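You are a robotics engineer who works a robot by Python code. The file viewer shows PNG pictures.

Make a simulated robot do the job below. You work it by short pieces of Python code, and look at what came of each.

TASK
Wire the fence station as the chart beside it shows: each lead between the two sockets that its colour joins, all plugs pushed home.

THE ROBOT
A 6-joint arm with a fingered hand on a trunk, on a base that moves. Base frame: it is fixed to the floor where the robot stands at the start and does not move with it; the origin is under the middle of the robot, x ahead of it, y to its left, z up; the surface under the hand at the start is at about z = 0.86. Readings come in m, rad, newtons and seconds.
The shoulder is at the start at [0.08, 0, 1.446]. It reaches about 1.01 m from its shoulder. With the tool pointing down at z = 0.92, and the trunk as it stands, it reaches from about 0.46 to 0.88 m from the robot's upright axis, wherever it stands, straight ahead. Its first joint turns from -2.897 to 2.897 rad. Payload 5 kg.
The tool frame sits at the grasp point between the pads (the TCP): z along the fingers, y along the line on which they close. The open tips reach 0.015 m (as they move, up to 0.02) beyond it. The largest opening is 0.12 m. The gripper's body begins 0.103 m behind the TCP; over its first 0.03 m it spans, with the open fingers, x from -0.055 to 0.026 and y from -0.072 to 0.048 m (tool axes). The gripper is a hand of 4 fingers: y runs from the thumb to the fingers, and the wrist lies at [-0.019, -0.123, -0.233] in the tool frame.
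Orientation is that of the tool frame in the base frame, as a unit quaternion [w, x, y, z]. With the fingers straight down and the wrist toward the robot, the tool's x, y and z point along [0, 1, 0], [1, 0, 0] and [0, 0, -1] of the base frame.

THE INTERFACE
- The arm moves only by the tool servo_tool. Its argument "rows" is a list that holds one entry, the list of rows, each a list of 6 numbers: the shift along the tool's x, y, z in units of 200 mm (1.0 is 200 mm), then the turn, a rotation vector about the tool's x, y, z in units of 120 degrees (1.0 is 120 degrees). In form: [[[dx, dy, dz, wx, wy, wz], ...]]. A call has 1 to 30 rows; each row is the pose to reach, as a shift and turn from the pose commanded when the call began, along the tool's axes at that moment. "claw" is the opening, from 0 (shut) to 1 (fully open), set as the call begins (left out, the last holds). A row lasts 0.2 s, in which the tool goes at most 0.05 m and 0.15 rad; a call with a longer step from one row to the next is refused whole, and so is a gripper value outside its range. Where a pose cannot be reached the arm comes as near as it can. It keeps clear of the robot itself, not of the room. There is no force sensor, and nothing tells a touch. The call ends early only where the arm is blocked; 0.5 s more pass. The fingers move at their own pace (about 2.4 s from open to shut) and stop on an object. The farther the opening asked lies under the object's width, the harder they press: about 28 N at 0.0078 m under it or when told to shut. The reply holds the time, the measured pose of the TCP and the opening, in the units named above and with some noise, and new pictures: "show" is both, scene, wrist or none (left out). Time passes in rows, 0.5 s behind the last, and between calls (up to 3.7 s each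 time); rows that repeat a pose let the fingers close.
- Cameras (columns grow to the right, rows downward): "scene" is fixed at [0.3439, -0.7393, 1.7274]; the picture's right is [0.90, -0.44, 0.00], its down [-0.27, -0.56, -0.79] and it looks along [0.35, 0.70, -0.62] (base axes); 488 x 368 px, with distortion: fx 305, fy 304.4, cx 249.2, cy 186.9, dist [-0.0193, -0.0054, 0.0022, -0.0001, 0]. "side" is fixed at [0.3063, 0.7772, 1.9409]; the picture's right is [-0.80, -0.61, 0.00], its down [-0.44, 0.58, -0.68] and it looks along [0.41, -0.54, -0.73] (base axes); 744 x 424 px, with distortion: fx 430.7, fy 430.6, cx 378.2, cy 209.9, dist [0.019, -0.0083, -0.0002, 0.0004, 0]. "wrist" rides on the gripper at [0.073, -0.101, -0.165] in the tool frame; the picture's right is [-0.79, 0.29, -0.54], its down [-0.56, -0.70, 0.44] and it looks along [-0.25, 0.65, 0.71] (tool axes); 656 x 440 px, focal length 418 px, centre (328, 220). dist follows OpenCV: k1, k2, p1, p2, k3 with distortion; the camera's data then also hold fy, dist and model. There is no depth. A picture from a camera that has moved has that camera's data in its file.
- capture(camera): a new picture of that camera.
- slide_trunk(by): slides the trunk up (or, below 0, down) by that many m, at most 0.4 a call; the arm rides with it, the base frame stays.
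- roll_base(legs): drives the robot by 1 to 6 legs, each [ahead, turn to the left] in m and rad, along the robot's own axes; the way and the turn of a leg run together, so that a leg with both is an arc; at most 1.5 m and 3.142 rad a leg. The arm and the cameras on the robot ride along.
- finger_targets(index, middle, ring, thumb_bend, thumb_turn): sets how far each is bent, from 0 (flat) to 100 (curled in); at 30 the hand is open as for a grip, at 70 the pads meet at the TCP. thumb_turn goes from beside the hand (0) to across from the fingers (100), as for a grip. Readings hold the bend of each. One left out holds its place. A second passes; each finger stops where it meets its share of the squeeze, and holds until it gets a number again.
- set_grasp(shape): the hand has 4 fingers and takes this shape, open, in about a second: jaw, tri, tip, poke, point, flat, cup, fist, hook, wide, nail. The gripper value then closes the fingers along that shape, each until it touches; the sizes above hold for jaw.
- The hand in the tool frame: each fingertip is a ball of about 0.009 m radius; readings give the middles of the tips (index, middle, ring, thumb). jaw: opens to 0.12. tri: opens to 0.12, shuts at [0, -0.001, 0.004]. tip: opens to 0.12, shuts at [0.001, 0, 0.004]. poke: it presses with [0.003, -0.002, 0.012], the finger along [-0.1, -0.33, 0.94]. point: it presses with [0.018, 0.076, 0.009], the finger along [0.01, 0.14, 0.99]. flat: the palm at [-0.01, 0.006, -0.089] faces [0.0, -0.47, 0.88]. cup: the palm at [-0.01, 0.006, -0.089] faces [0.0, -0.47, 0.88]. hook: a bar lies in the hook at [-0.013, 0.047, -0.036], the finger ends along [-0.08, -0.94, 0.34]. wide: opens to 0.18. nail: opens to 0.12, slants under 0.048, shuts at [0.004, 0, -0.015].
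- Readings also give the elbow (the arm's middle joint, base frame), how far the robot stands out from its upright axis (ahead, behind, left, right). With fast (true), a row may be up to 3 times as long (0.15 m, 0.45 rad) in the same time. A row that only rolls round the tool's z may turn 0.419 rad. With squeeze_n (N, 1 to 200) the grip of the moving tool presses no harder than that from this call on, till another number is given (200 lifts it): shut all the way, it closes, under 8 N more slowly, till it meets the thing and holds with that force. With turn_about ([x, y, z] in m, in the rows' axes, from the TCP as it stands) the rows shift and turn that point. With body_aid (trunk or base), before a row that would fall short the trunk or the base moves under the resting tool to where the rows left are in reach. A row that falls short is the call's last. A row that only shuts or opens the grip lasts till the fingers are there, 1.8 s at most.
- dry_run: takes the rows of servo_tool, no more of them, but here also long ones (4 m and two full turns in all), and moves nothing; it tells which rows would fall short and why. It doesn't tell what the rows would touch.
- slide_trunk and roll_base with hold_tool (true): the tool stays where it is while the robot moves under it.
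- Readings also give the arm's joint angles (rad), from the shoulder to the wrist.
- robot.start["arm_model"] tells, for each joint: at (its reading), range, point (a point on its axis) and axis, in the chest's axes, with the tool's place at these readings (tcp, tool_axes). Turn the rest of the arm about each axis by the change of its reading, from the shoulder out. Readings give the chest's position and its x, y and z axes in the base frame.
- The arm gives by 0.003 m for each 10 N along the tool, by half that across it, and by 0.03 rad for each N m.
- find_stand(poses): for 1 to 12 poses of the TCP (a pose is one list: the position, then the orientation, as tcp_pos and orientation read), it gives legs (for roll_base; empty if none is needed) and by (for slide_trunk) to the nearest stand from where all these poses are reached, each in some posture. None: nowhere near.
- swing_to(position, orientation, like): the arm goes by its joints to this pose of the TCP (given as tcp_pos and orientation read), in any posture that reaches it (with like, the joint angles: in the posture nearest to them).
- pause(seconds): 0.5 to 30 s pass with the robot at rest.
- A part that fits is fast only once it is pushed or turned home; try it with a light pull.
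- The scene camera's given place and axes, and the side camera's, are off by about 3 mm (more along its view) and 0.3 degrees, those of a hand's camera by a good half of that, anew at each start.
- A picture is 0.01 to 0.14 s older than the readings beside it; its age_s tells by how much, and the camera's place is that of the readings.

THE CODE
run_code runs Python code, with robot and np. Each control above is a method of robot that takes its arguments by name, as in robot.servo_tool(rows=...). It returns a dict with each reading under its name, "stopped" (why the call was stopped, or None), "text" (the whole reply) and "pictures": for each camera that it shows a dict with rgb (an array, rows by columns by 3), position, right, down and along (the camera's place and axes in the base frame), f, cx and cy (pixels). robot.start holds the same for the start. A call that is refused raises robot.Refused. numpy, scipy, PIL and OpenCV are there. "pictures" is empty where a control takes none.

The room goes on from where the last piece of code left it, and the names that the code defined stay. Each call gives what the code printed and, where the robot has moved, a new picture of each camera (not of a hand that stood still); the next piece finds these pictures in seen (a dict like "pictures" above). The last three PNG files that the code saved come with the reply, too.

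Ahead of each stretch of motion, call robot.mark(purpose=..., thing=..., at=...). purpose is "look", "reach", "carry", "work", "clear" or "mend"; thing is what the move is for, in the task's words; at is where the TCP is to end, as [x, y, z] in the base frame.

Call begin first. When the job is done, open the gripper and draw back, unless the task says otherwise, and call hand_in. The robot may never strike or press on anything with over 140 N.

Request:
begin()

```text
The code runs in /workdir/runs/start0.
time: 0.0
tcp_pos: [0.712, 0.0645, 0.9768]
orientation: [0.001, 0.707, 0.707, 0.001]
opening: 0.1194
shape: jaw
bend: [30.0, 30.0, 30.0, 30.0, 97.0]
fingertips: [[0.0079, 0.0677, 0.0043], [-0.0138, 0.0694, 0.005], [-0.0358, 0.0696, -0.0002], [-0.0003, -0.0689, 0.0019]]
joint angles: [-0.089, 0.394, 0.0, 1.665, -0.054, -1.417, 0.08]
elbow: [0.2724, 0.0156, 1.0843]
trunk travel left (down, up): [-0.725, 0.115]
robot x, y, heading: [0.0031, -0.0009, -0.004]
stands out: [0.804, 0.296, 0.338, 0.338]
chest position: [0.0004, 0.001, 1.4467]
chest axes: [[1.0, 0.0, -0.0001], [0.0, 1.0, 0.0], [0.0001, 0.0, 1.0]]
at 0 s; pictures: scene, wrist, side
```

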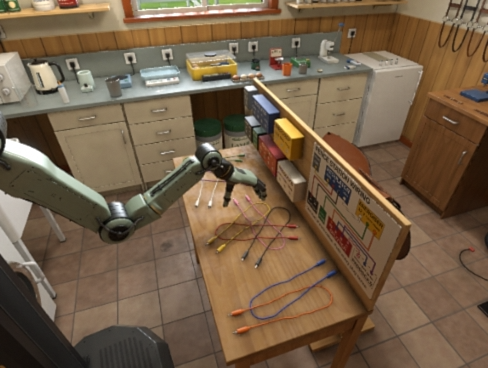

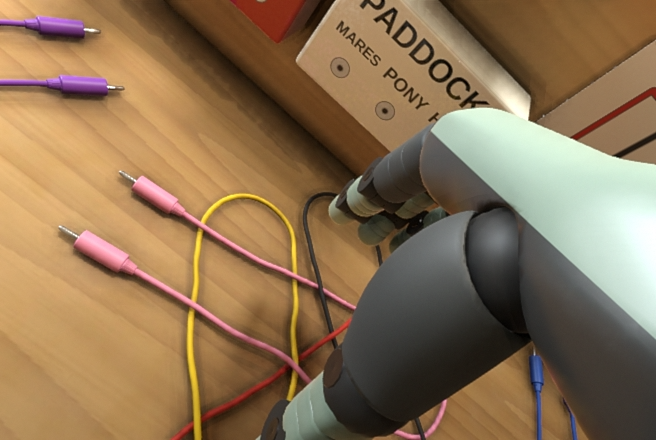

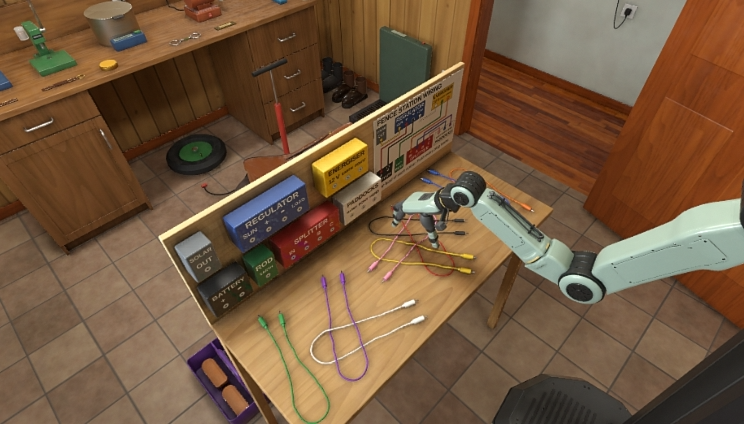

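```python
import cv2, numpy as np
from PIL import Image
print(robot.start.keys())
for k,v in robot.start.items():
    if k not in('pictures','text'): print(k,v)
P0=robot.start['pictures']
for c,p in P0.items():
    print(c,{k:(v if k!='rgb' else v.shape) for k,v in p.items()})
def save(img,name,box=None,s=3):
    if box: img=img[box[1]:box[3],box[0]:box[2]]
    img=cv2.resize(img,None,fx=s,fy=s,interpolation=cv2.INTER_CUBIC)
    Image.fromarray(img).save(name)
save(P0['side']['rgb'],'a.png',(150,50,560,424),3)
save(P0['scene']['rgb'],'b.png',(160,70,420,368),4)
save(P0['side']['rgb'],'c.png',(360,60,480,200),8)
```

```text
dict_keys(['stopped', 'text', 'time', 'tcp_pos', 'orientation', 'opening', 'shape', 'bend', 'fingertips', 'joint angles', 'elbow', 'trunk travel left (down, up)', 'robot x, y, heading', 'stands out', 'chest position', 'chest axes', 'pictures', 'arm_model'])
stopped None
time 0.0
tcp_pos [0.712, 0.0645, 0.9768]
orientation [0.001, 0.707, 0.707, 0.001]
opening 0.1194
shape jaw
bend [30.0, 30.0, 30.0, 30.0, 97.0]
fingertips [[0.0079, 0.0677, 0.0043], [-0.0138, 0.0694, 0.005], [-0.0358, 0.0696, -0.0002], [-0.0003, -0.0689, 0.0019]]
joint angles [-0.089, 0.394, 0.0, 1.665, -0.054, -1.417, 0.08]
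elbow [0.2724, 0.0156, 1.0843]
trunk travel left (down, up) [-0.725, 0.115]
robot x, y, heading [0.0031, -0.0009, -0.004]
stands out [0.804, 0.296, 0.338, 0.338]
chest position [0.0004, 0.001, 1.4467]
chest axes [[1.0, 0.0, -0.0001], [0.0, 1.0, 0.0], [0.0001, 0.0, 1.0]]
arm_model {'at': [-0.08936, 0.39514, 0.0, 1.6647, -0.05428, -1.41633, 0.07976], 'range': [[-2.86234, 2.86234], [-1.15192, 2.16421], [0.0, 0.0], [0.03491, 2.56563], [-2.86234, 2.86234], [-2.00713, 2.00713], [-3.00197, 3.00197]], 'point': [[0.0799, 0.0, 0.1051], [0.0799, 0.0, 0.0001], [0.1267, 0.0042, -0.1126], [0.2716, 0.0172, -0.3607], [0.3853, 0.0273, -0.3438], [0.5885, 0.0456, -0.2352], [0.6307, 0.0456, -0.2911]], 'axis': [[0.0001, 0.0, -1.0], [0.0892, -0.996, 0.0], [0.0, 0.0, 0.0], [0.0892, -0.996, 0.0], [0.8792, 0.0788, 0.47], [0.0637, -0.9968, 0.0479], [0.6018, 0.0, -0.7986]], 'slides': [False, False, False, False, False, False, False], 'tcp': [0.7115, 0.065, -0.4682], 'tool_axes': [[0.0, 1.0, 0.0], [1.0, 0.0, 0.0], [0.0, 0.0, -1.0]]}
scene {'position': array([ 0.3439, -0.7393,  1.7274]), 'right': array([ 0.8971, -0.4418,  0.    ]), 'down': array([-0.2734, -0.5552, -0.7855]), 'along': array([ 0.3471,  0.7047, -0.6189]), 'f': 305.0, 'cx': 249.2, 'cy': 186.9, 'fy': 304.4, 'dist': array([-0.0193, -0.0054,  0.0022, -0.0001,  0.    ]), 'model': 'radial', 'age_s': 0.101, 'rgb': (368, 488, 3)}
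wrist {'position': array([0.6118, 0.1387, 1.1431]), 'right': array([ 0.2884, -0.79  ,  0.5411]), 'down': array([-0.701 , -0.5591, -0.4427]), 'along': array([ 0.6522, -0.2516, -0.7151]), 'f': 418.1, 'cx': 328.0, 'cy': 220.0, 'age_s': 0.044, 'rgb': (440, 656, 3)}
side {'position': array([0.3063, 0.7772, 1.9409]), 'right': array([-0.7961, -0.6052,  0.    ]), 'down': array([-0.442 ,  0.5814, -0.6831]), 'along': array([ 0.4134, -0.5438, -0.7303]), 'f': 430.7, 'cx': 378.2, 'cy': 209.9, 'fy': 430.6, 'dist': array([ 0.019 , -0.0083, -0.0002,  0.0004,  0.    ]), 'model': 'radial', 'age_s': 0.071, 'rgb': (424, 744, 3)}
at 0 s; pictures: a.png, b.png, c.png
```

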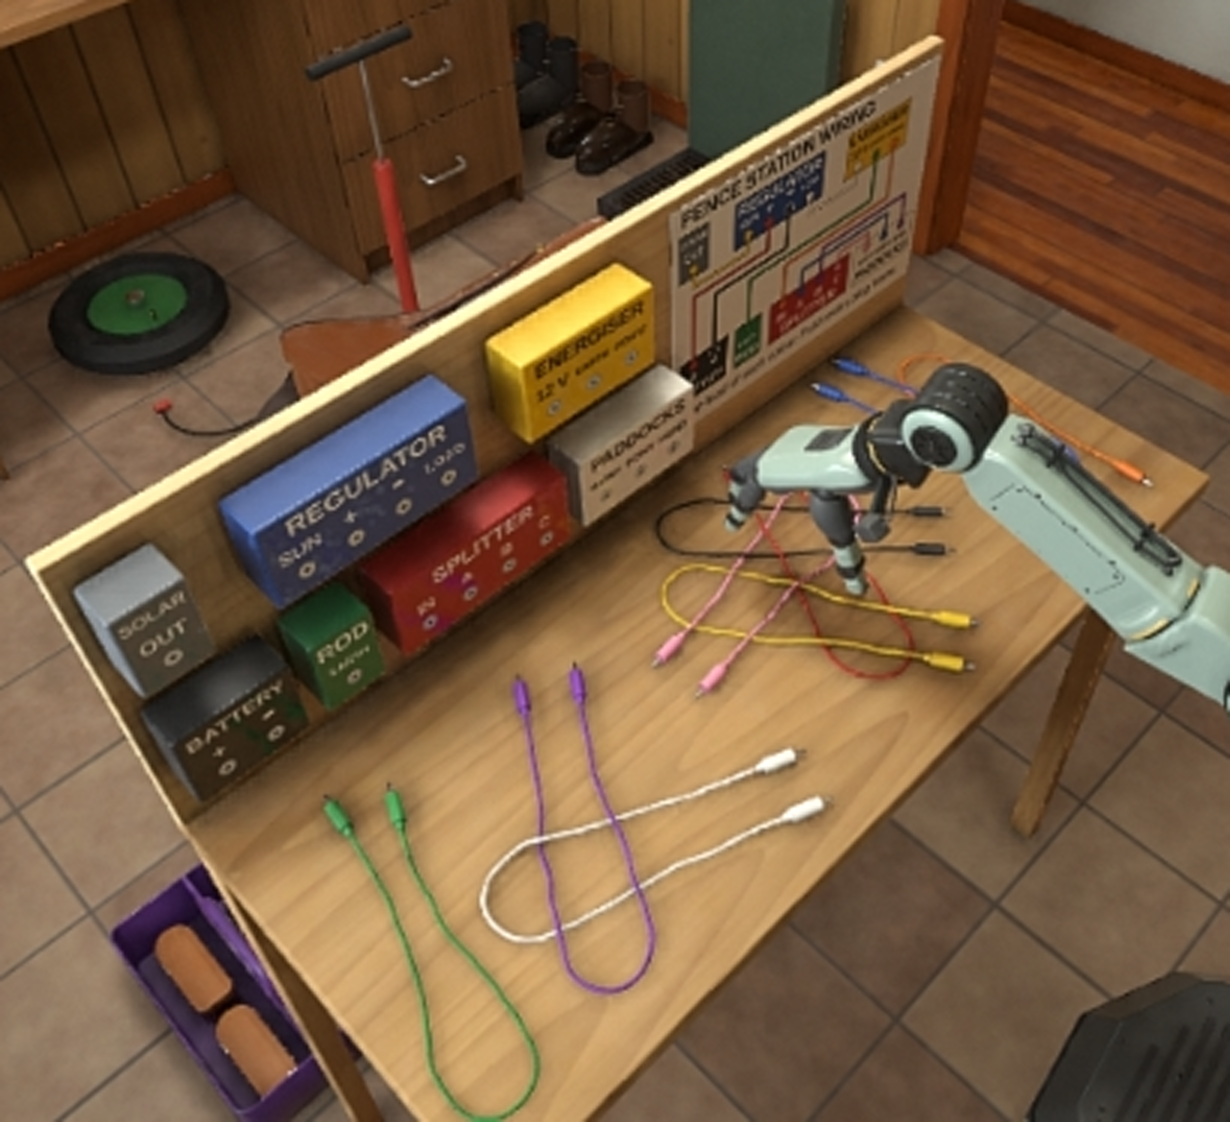

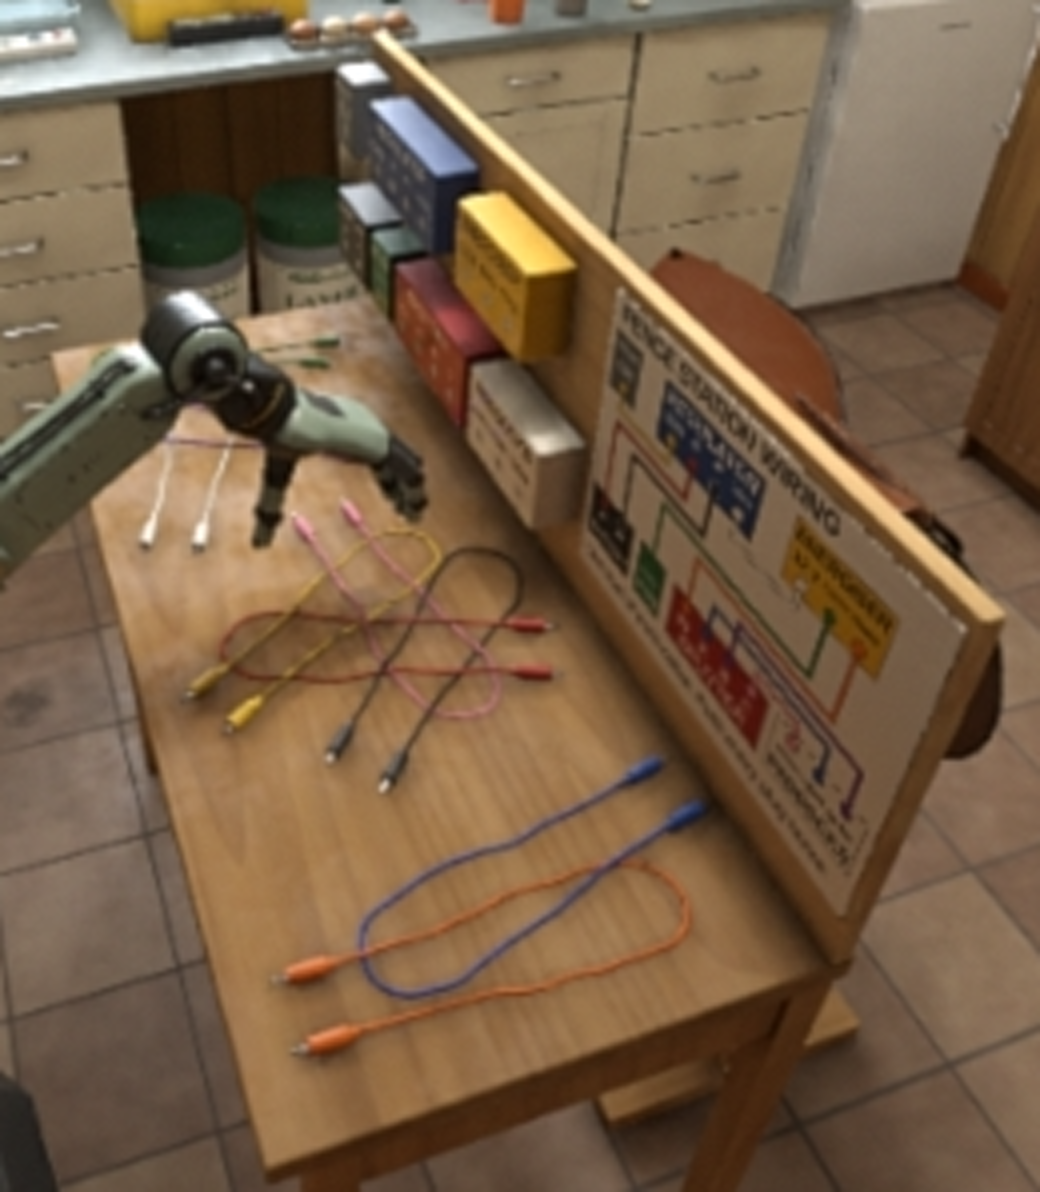

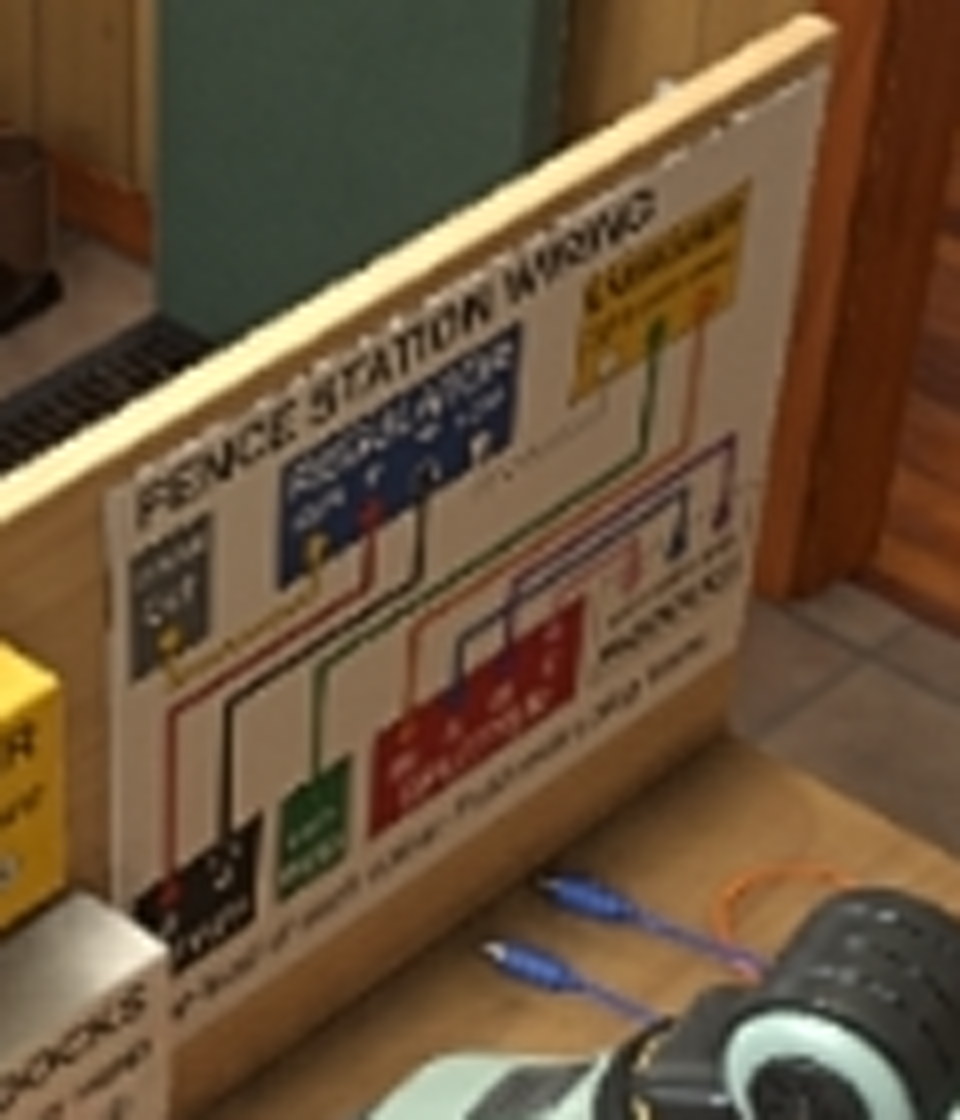

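```python
import time
def cap(cam,n=1):
    acc=None
    for i in range(n):
        r=robot.capture(camera=cam)
        p=r['pictures'][cam]
        acc=p['rgb'].astype(np.float32) if acc is None else acc+p['rgb']
    p=dict(p); p['rgb']=np.clip(acc/n+0.5,0,255).astype(np.uint8)
    return p
def Kof(p): return np.array([[p['f'],0,p['cx']],[0,p.get('fy',p['f']),p['cy']],[0,0,1.]])
def Rof(p):
    R=np.array([p['right'],p['down'],p['along']],float)
    u,s,vt=np.linalg.svd(R); return u@vt
def Dof(p): return np.array(p.get('dist',np.zeros(5)),float)
def ray(p,uv):
    x=cv2.undistortPoints(np.array([[uv]],float),Kof(p),Dof(p))[0,0]
    d=Rof(p).T@np.array([x[0],x[1],1.]); return d/np.linalg.norm(d)
def proj(p,X):
    X=np.atleast_2d(np.array(X,float))
    Xc=(X-p['position'])@Rof(p).T
    uv,_=cv2.projectPoints(Xc.reshape(-1,1,3),np.zeros(3),np.zeros(3),Kof(p),Dof(p))
    return uv.reshape(-1,2)
def onplane(p,uv,ax,val):
    d=ray(p,uv); t=(val-p['position'][ax])/d[ax]; return p['position']+t*d
def tri(obs):
    A=np.zeros((3,3));b=np.zeros(3)
    for p,uv in obs:
        d=ray(p,uv);M=np.eye(3)-np.outer(d,d);A+=M;b+=M@p['position']
    X=np.linalg.solve(A,b)
    return X,[np.round(proj(p,X)[0]-uv,1) for p,uv in obs]
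t0=time.time()
r=robot.capture(camera='side'); print(r.keys(), r['time'] if 'time' in r else None, time.time()-t0)
S0=cap('side',8); C0=cap('scene',8); W0=cap('wrist',4)
print(time.time()-t0, robot.capture(camera='side').get('time'))
save(S0['rgb'],'a.png',(150,130,400,350),5)
save(C0['rgb'],'b.png',(230,70,420,320),5)
save(W0['rgb'],'c.png',None,2)
```

```text
dict_keys(['stopped', 'text', 'taken', 'pictures']) None 1.6902549266815186
11.474122762680054 None
at 0 s; pictures: a.png, b.png, c.png
```

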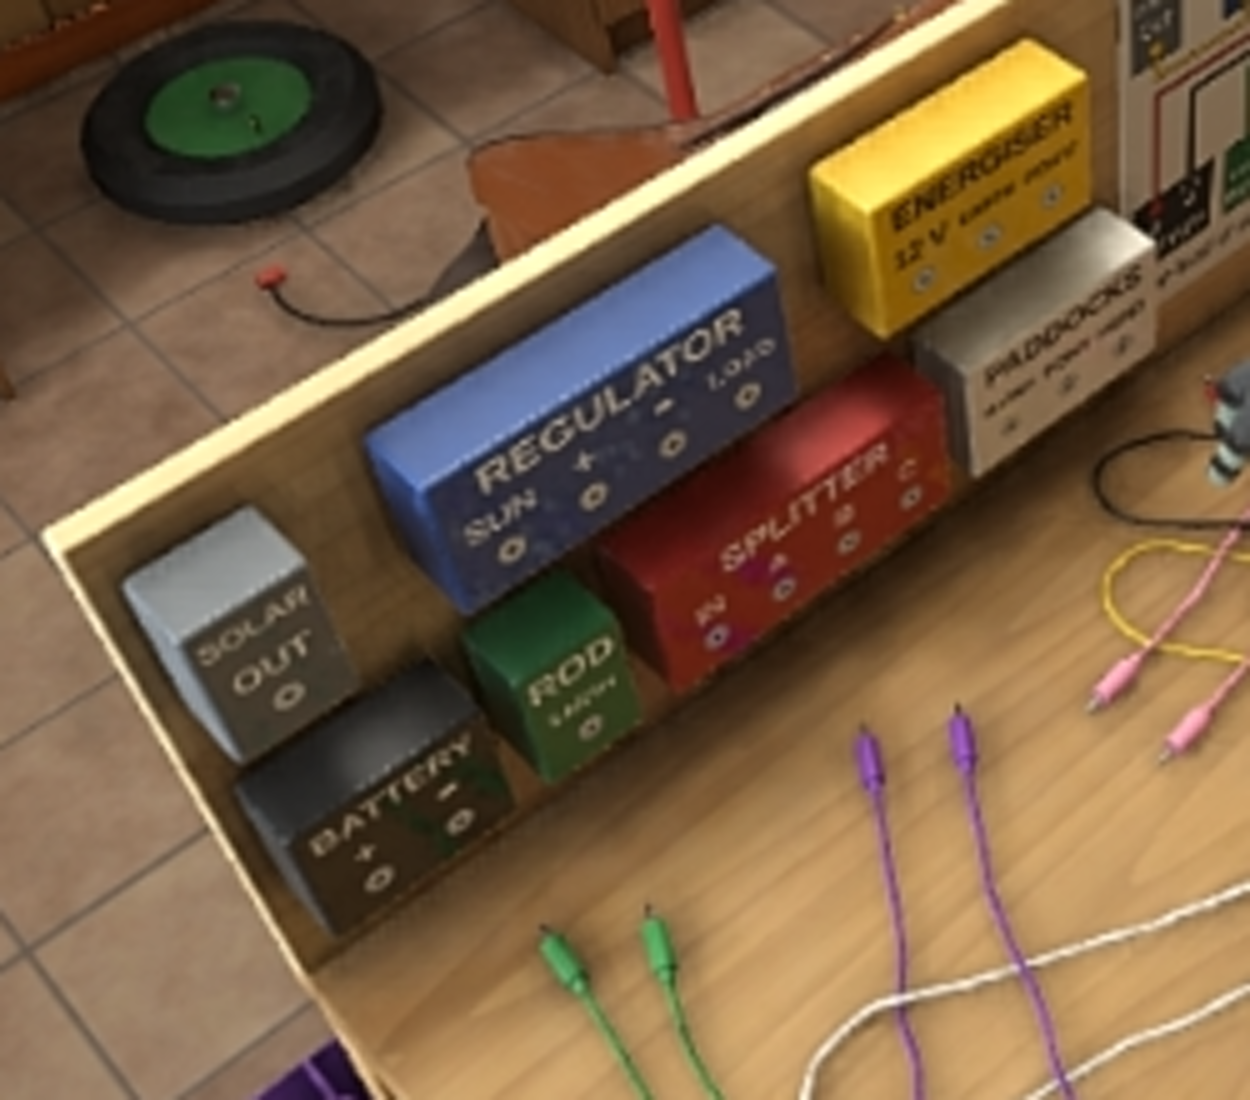

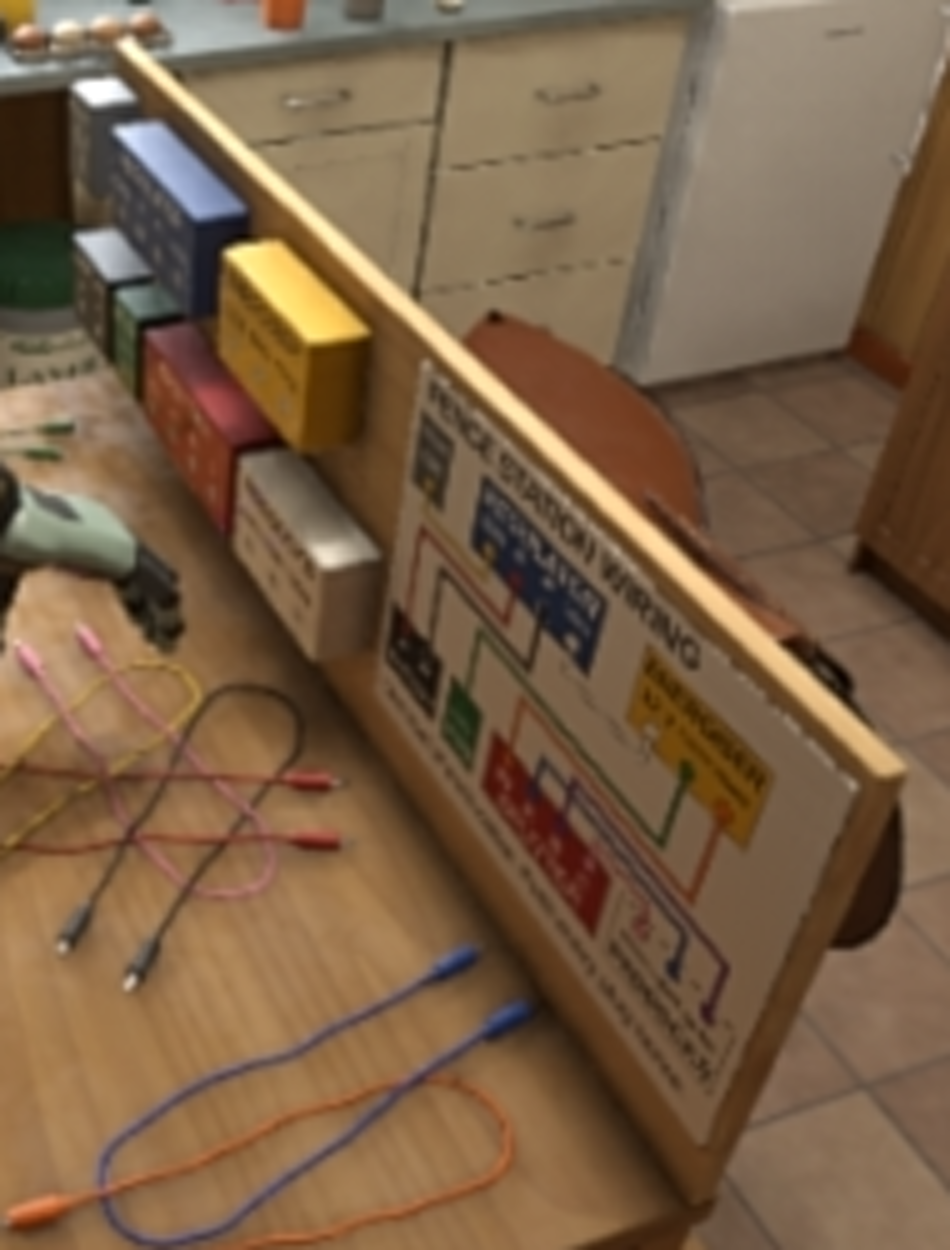

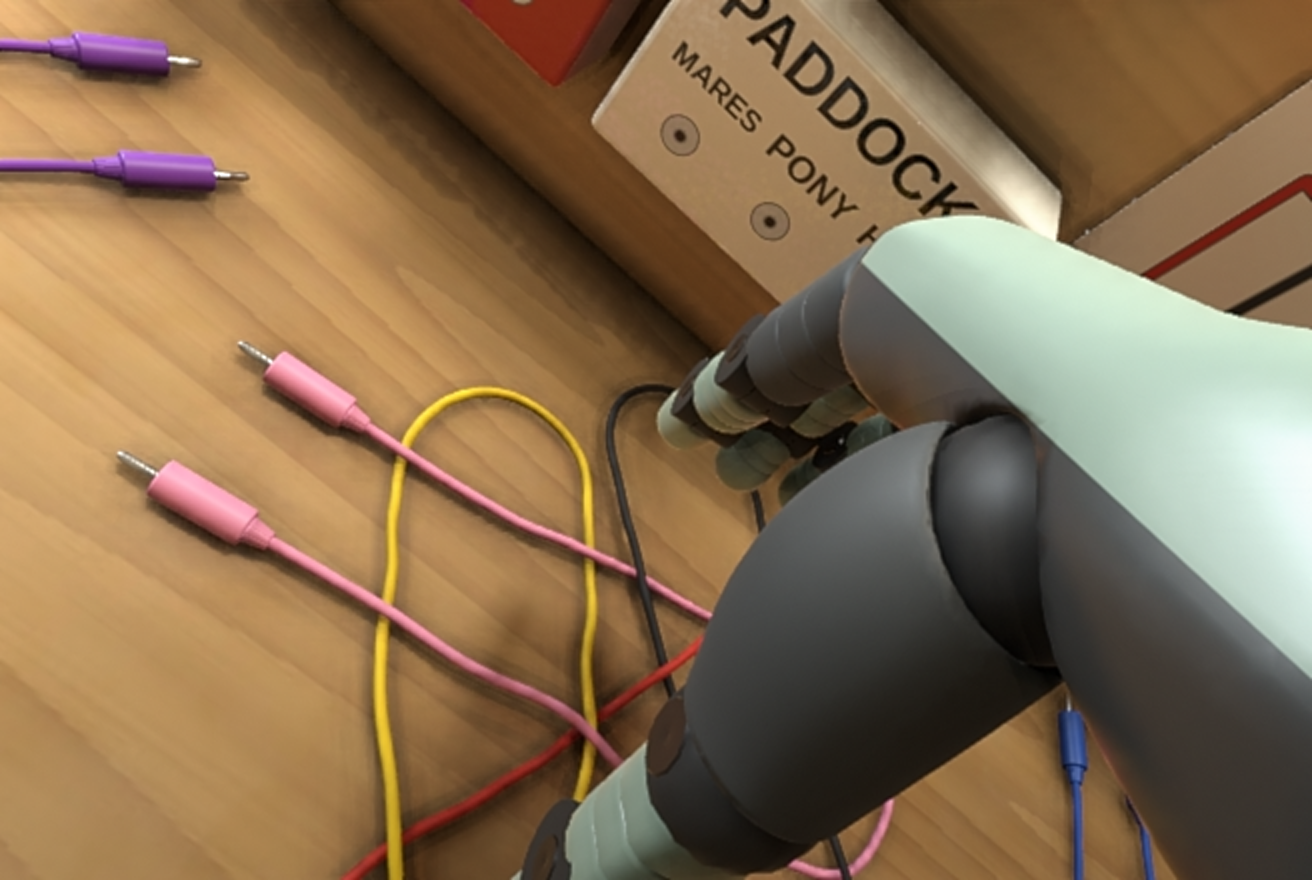

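```python
def sa(x,y): return (150+(x+.5)/5-.5,130+(y+.5)/5-.5)
def sb(x,y): return (230+(x+.5)/5-.5,70+(y+.5)/5-.5)
def wc(x,y): return ((x+.5)/2-.5,(y+.5)/2-.5)
np.set_printoptions(precision=4,suppress=True,linewidth=150)
print('mares',tri([(S0,sa(1011,425)),(W0,wc(680,134))]))
print('pony',tri([(S0,sa(1069,384)),(W0,wc(770,221))]))
print('pad BL',tri([(S0,sa(975,475)),(W0,wc(592,123)),(C0,sb(233,545))]))
print('ener TR front',tri([(S0,sa(1086,74)),(C0,sb(310,345))]))
print('ener TL front',tri([(S0,sa(869,211)),(C0,sb(222,250))]))
print('reg TR front',tri([(S0,sa(775,265)),(C0,sb(193,222))]))
print('reg TL front',tri([(S0,sa(420,487)),(C0,sb(113,127))]))
print('pad TR front',tri([(S0,sa(1152,243)),(C0,sb(325,573))]))
print('board TL',tri([(S0,sa(55,548)),(C0,sb(119,44))]))
print('purple1 front',tri([(S0,sa(959,714)),(W0,wc(168,58))]))
print('purple2 front',tri([(S0,sa(865,733)),(W0,wc(214,174))]))
print('purple1 front',tri([(S0,sa(865,733)),(W0,wc(168,58))]))
print('purple2 front',tri([(S0,sa(959,714)),(W0,wc(214,174))]))
print('pink1 tip',tri([(S0,sa(1089,709)),(W0,wc(239,345)),(C0,sb(78,623))]))
print('pink2 tip',tri([(S0,sa(1160,760)),(W0,wc(118,455)),(C0,sb(17,641))]))
```

```text
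mares (array([0.9099, 0.1167, 0.9679]), [array([ 0. , -0.2]), array([-0.7,  0.1])])
pony (array([0.903 , 0.0684, 0.968 ]), [array([ 0. , -0.1]), array([-0.5,  0. ])])
pad BL (array([0.9114, 0.148 , 0.9473]), [array([0.6, 0.1]), array([-1.4, -2.6]), array([0.4, 0.1])])
ener TR front (array([0.8995, 0.0471, 1.1974]), [array([0.3, 0.5]), array([ 0.4, -0.4])])
ener TL front (array([0.9179, 0.2039, 1.1986]), [array([0.3, 0.5]), array([ 0.3, -0.3])])
reg TR front (array([0.9263, 0.2628, 1.1977]), [array([0.8, 1.2]), array([ 0.6, -0.6])])
reg TL front (array([0.9537, 0.4664, 1.1994]), [array([0.3, 0.4]), array([ 0.2, -0.2])])
pad TR front (array([ 0.8945, -0.0079,  1.0334]), [array([0.4, 0.5]), array([ 0.4, -0.4])])
board TL (array([1.0247, 0.5941, 1.2271]), [array([0.5, 0.6]), array([ 0.2, -0.3])])
purple1 front (array([0.829 , 0.2685, 0.9124]), [array([-0.7, -1.6]), array([-7. ,  3.9])])
purple2 front (array([0.9039, 0.2721, 0.8088]), [array([1.3, 2.6]), array([ 8. , -5.4])])
purple1 front (array([0.8814, 0.294 , 0.8667]), [array([0.1, 0.3]), array([ 1.1, -0.6])])
purple2 front (array([0.8458, 0.2495, 0.8663]), [array([0.2, 0.3]), array([ 1.2, -0.8])])
pink1 tip (array([0.7861, 0.1997, 0.868 ]), [array([0., 0.]), array([ 0.7, -1.1]), array([-0.1,  0.1])])
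pink2 tip (array([0.7295, 0.2026, 0.8671]), [array([0.3, 0.2]), array([ 0.6, -0.9]), array([ 0.1, -0. ])])
at 0 s; pictures: none, as the robot has not moved
```

```python
ang=np.arctan2(0.9537-0.8995,0.4664-0.0471); print(np.degrees(ang))
U=np.array([np.sin(ang),np.cos(ang),0]); N=np.array([np.cos(ang),-np.sin(ang),0]); Z=np.array([0,0,1.])
for X in [(0.9099,0.1167,0.9679),(0.903,0.0684,0.968),(0.8995,0.0471,1.1974),(0.9179,0.2039,1.1986),(0.9263,0.2628,1.1977),(0.9537,0.4664,1.1994),(0.8945,-0.0079,1.0334),(1.0247,0.5941,1.2271)]:
    print(np.dot(X,N),np.dot(X,U),X[2])
def rect(p,o,ex,ey,w,h,res):
    gx,gy=np.meshgrid(np.arange(int(w/res))*res,np.arange(int(h/res))*res)
    X=o+gx[...,None]*ex+gy[...,None]*ey
    Xc=(X-p['position'])@Rof(p).T
    x=Xc[...,0]/Xc[...,2];y=Xc[...,1]/Xc[...,2];k=Dof(p);r2=x*x+y*y
    f=1+k[0]*r2+k[1]*r2*r2+k[4]*r2**3
    xd=x*f+2*k[2]*x*y+k[3]*(r2+2*x*x);yd=y*f+k[2]*(r2+2*y*y)+2*k[3]*x*y
    K=Kof(p)
    mu=(xd*K[0,0]+K[0,2]).astype(np.float32);mv=(yd*K[1,1]+K[1,2]).astype(np.float32)
    mu[Xc[...,2]<0.01]=-10
    return cv2.remap(p['rgb'],mu,mv,cv2.INTER_CUBIC)
a=rect(S0,N*0.94+U*0.1+Z*1.24,-U,-Z,0.55,0.38,0.0005)
b=rect(C0,N*0.94+U*0.1+Z*1.24,-U,-Z,0.55,0.38,0.0005)
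Image.fromarray(np.vstack([a,b])).save('a.png')
a=rect(S0,N*0.886+U*0.75+Z*1.24,-U,-Z,0.7,0.38,0.0005)
Image.fromarray(a).save('b.png')
a=rect(S0,np.array([1.05,0.75,0.866]),np.array([0,-1.,0]),np.array([-1.,0,0]),1.3,0.65,0.001)
b=rect(C0,np.array([1.05,0.75,0.866]),np.array([0,-1.,0]),np.array([-1.,0,0]),1.3,0.65,0.001)
Image.fromarray(np.vstack([a,b])).save('c.png')
```

```text
7.365386248647387
0.8874316946322327 0.23238306169375517 0.9679
0.8867805180060653 0.18359703942301114 0.968
0.88603998228311 0.16202410251486096 1.1974
0.8841869518228843 0.31988912802118863 1.1986
0.884966868937092 0.3793799821863035 1.1977
0.8860399822831099 0.58481261938825 1.1994
0.8881320447793695 0.10683693666525655 1.0334
0.9400834557647761 0.7205608899998361 1.2271
at 0 s; pictures: a.png, b.png, c.png
```

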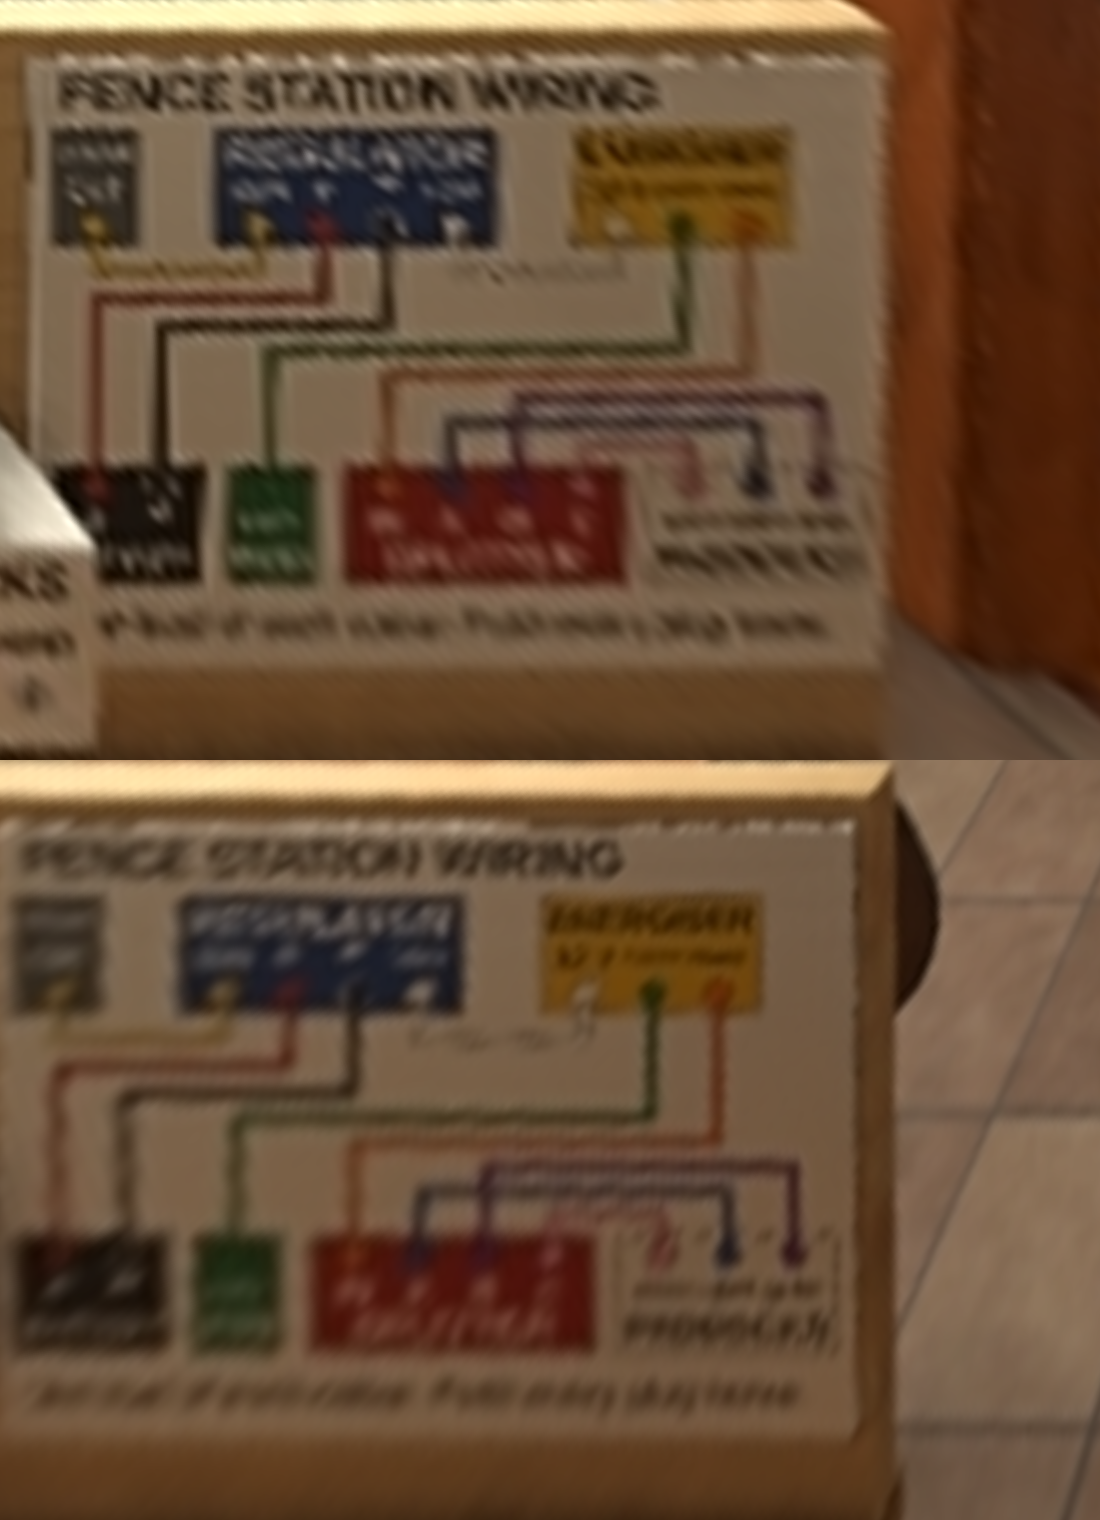

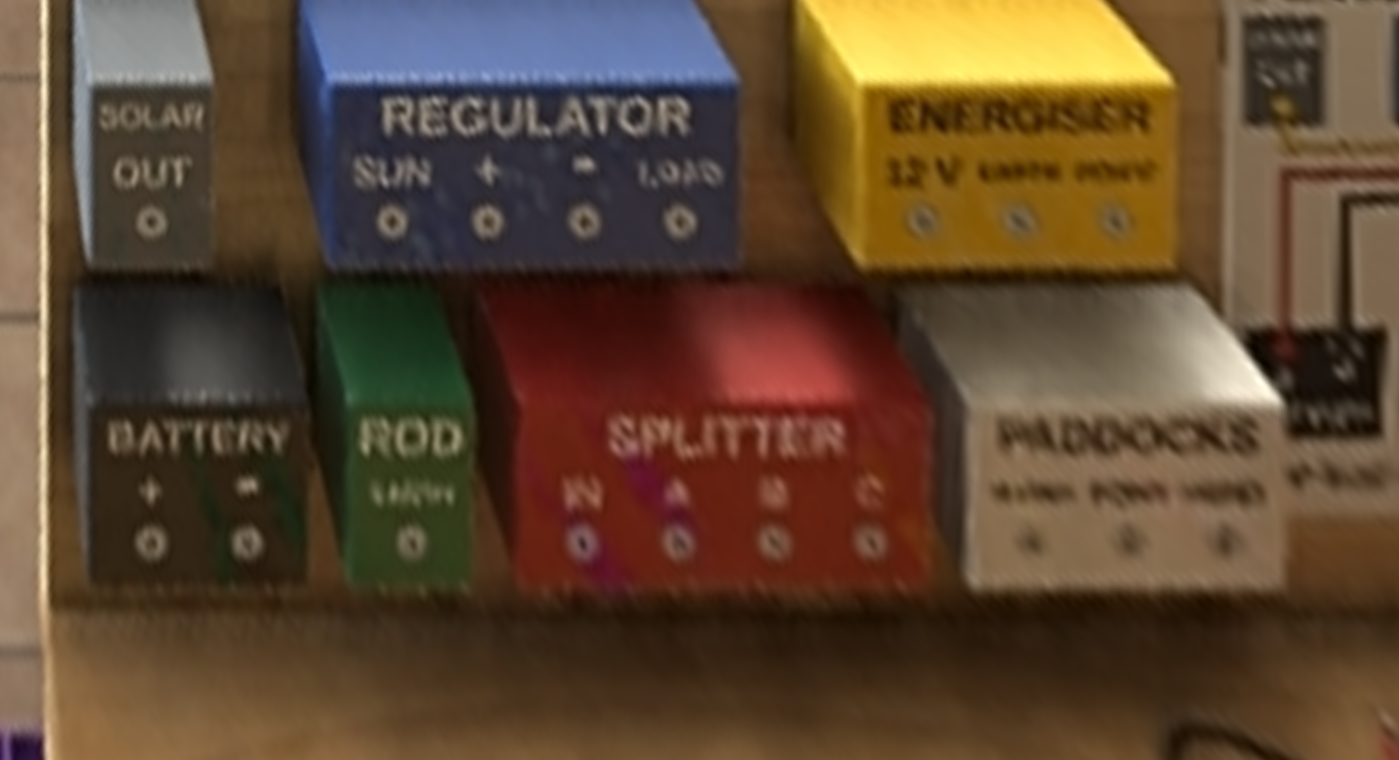

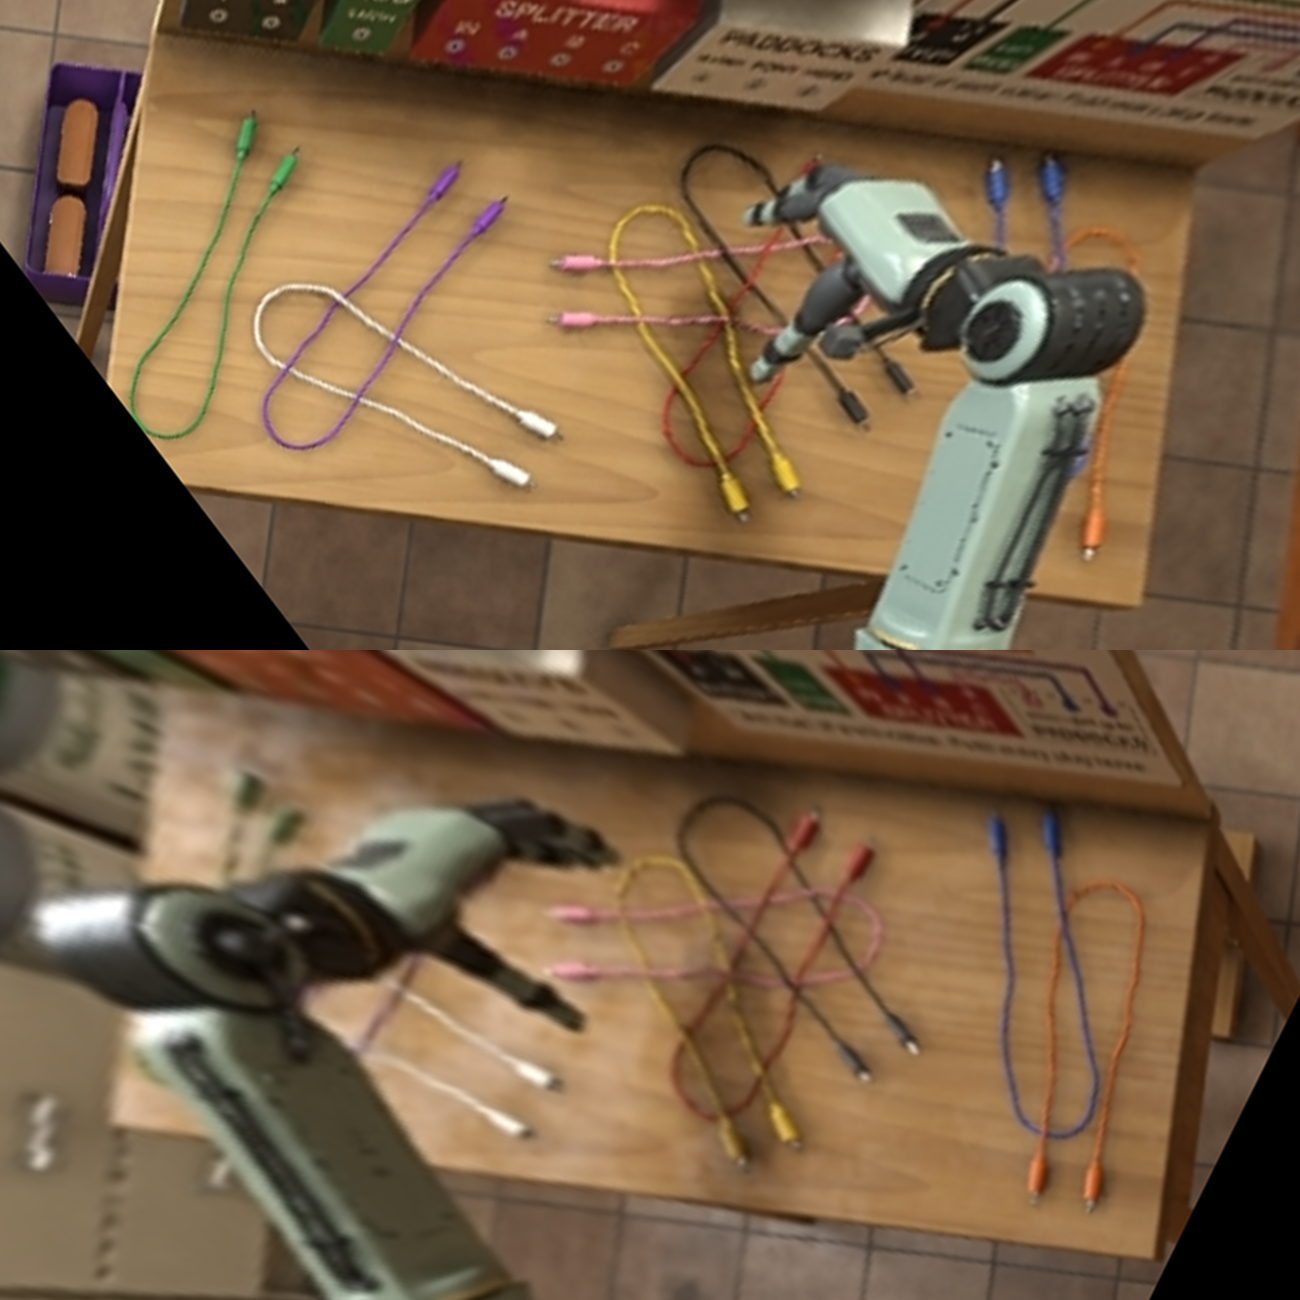

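```python
from scipy.spatial.transform import Rotation as Rot
from scipy.optimize import least_squares
AM=robot.start['arm_model']
Q0=np.array(AM['at']);PT=np.array(AM['point']);AX=np.array(AM['axis']);RG=np.array(AM['range'])
TCP0=np.array(AM['tcp']);RT0=np.array(AM['tool_axes']).T
JI=[0,1,3,4,5,6]
for j in JI: AX[j]/=np.linalg.norm(AX[j])
def rv(a,t):
    K=np.array([[0,-a[2],a[1]],[a[2],0,-a[0]],[-a[1],a[0],0]]);return np.eye(3)+np.sin(t)*K+(1-np.cos(t))*K@K
def fkc(q):
    R=np.eye(3);t=np.zeros(3);pts={};axs={}
    for j in JI:
        pts[j]=R@PT[j]+t;axs[j]=R@AX[j]
        Rj=rv(AX[j],q[j]-Q0[j]); t=R@(PT[j]-Rj@PT[j])+t; R=R@Rj
    return R@TCP0+t,R@RT0,pts,axs
def Rz(a): return rv(np.array([0,0,1.]),a)
def ik(p,R,chest,hd,q0,it=60):
    pc=Rz(hd).T@(np.array(p)-chest);Rc=Rz(hd).T@R;q=np.array(q0,float)
    for i in range(it):
        x,Rr,pts,axs=fkc(q)
        e=np.r_[pc-x,0.3*Rot.from_matrix(Rc@Rr.T).as_rotvec()]
        if np.linalg.norm(e)<1e-5:break
        J=np.array([np.r_[np.cross(axs[j],x-pts[j]),0.3*axs[j]] for j in JI]).T
        dq=J.T@np.linalg.solve(J@J.T+1e-5*np.eye(6),e)
        m=np.abs(dq).max()
        if m>0.3:dq*=0.3/m
        q[JI]+=dq; q[3]=max(q[3],-0.0)
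    return q,np.linalg.norm(e)
print(np.linalg.norm(PT[3]-PT[1]),np.linalg.norm(PT[5]-PT[3]),np.linalg.norm(PT[5]-TCP0),RT0.T@(PT[5]-TCP0),RT0.T@(PT[6]-TCP0))
for q3 in [0.035,0.2,0.4,0.6,0.8,1.0,1.5]:
    q=Q0.copy();q[3]=q3;_,_,pts,_=fkc(q);print(q3,np.linalg.norm(pts[5]-pts[1]))
save(S0['rgb'],'a.png',(300,290,430,390),9)
save(C0['rgb'],'b.png',(200,190,345,345),8)
im=(255*(C0['rgb']/255.)**0.6).astype(np.uint8); im2=(255*(S0['rgb']/255.)**0.6).astype(np.uint8)
A=cv2.resize(im[100:368,0:300],None,fx=2.5,fy=2.5,interpolation=cv2.INTER_CUBIC);B=cv2.resize(im2[156:424,444:744],None,fx=2.5,fy=2.5,interpolation=cv2.INTER_CUBIC)
Image.fromarray(np.hstack([A,B])).save('c.png')
```

```text
0.40892709619197404 0.3420269287643884 0.2641862221994175 [-0.0194 -0.123  -0.233 ] [-0.0194 -0.0808 -0.1771]
0.035 0.7481607078333143
0.2 0.7509476900283294
0.4 0.7475326324757264
0.6 0.7367090029127286
0.8 0.718587673401147
1.0 0.693354649255991
1.5 0.601041796359816
at 0 s; pictures: a.png, b.png, c.png
```

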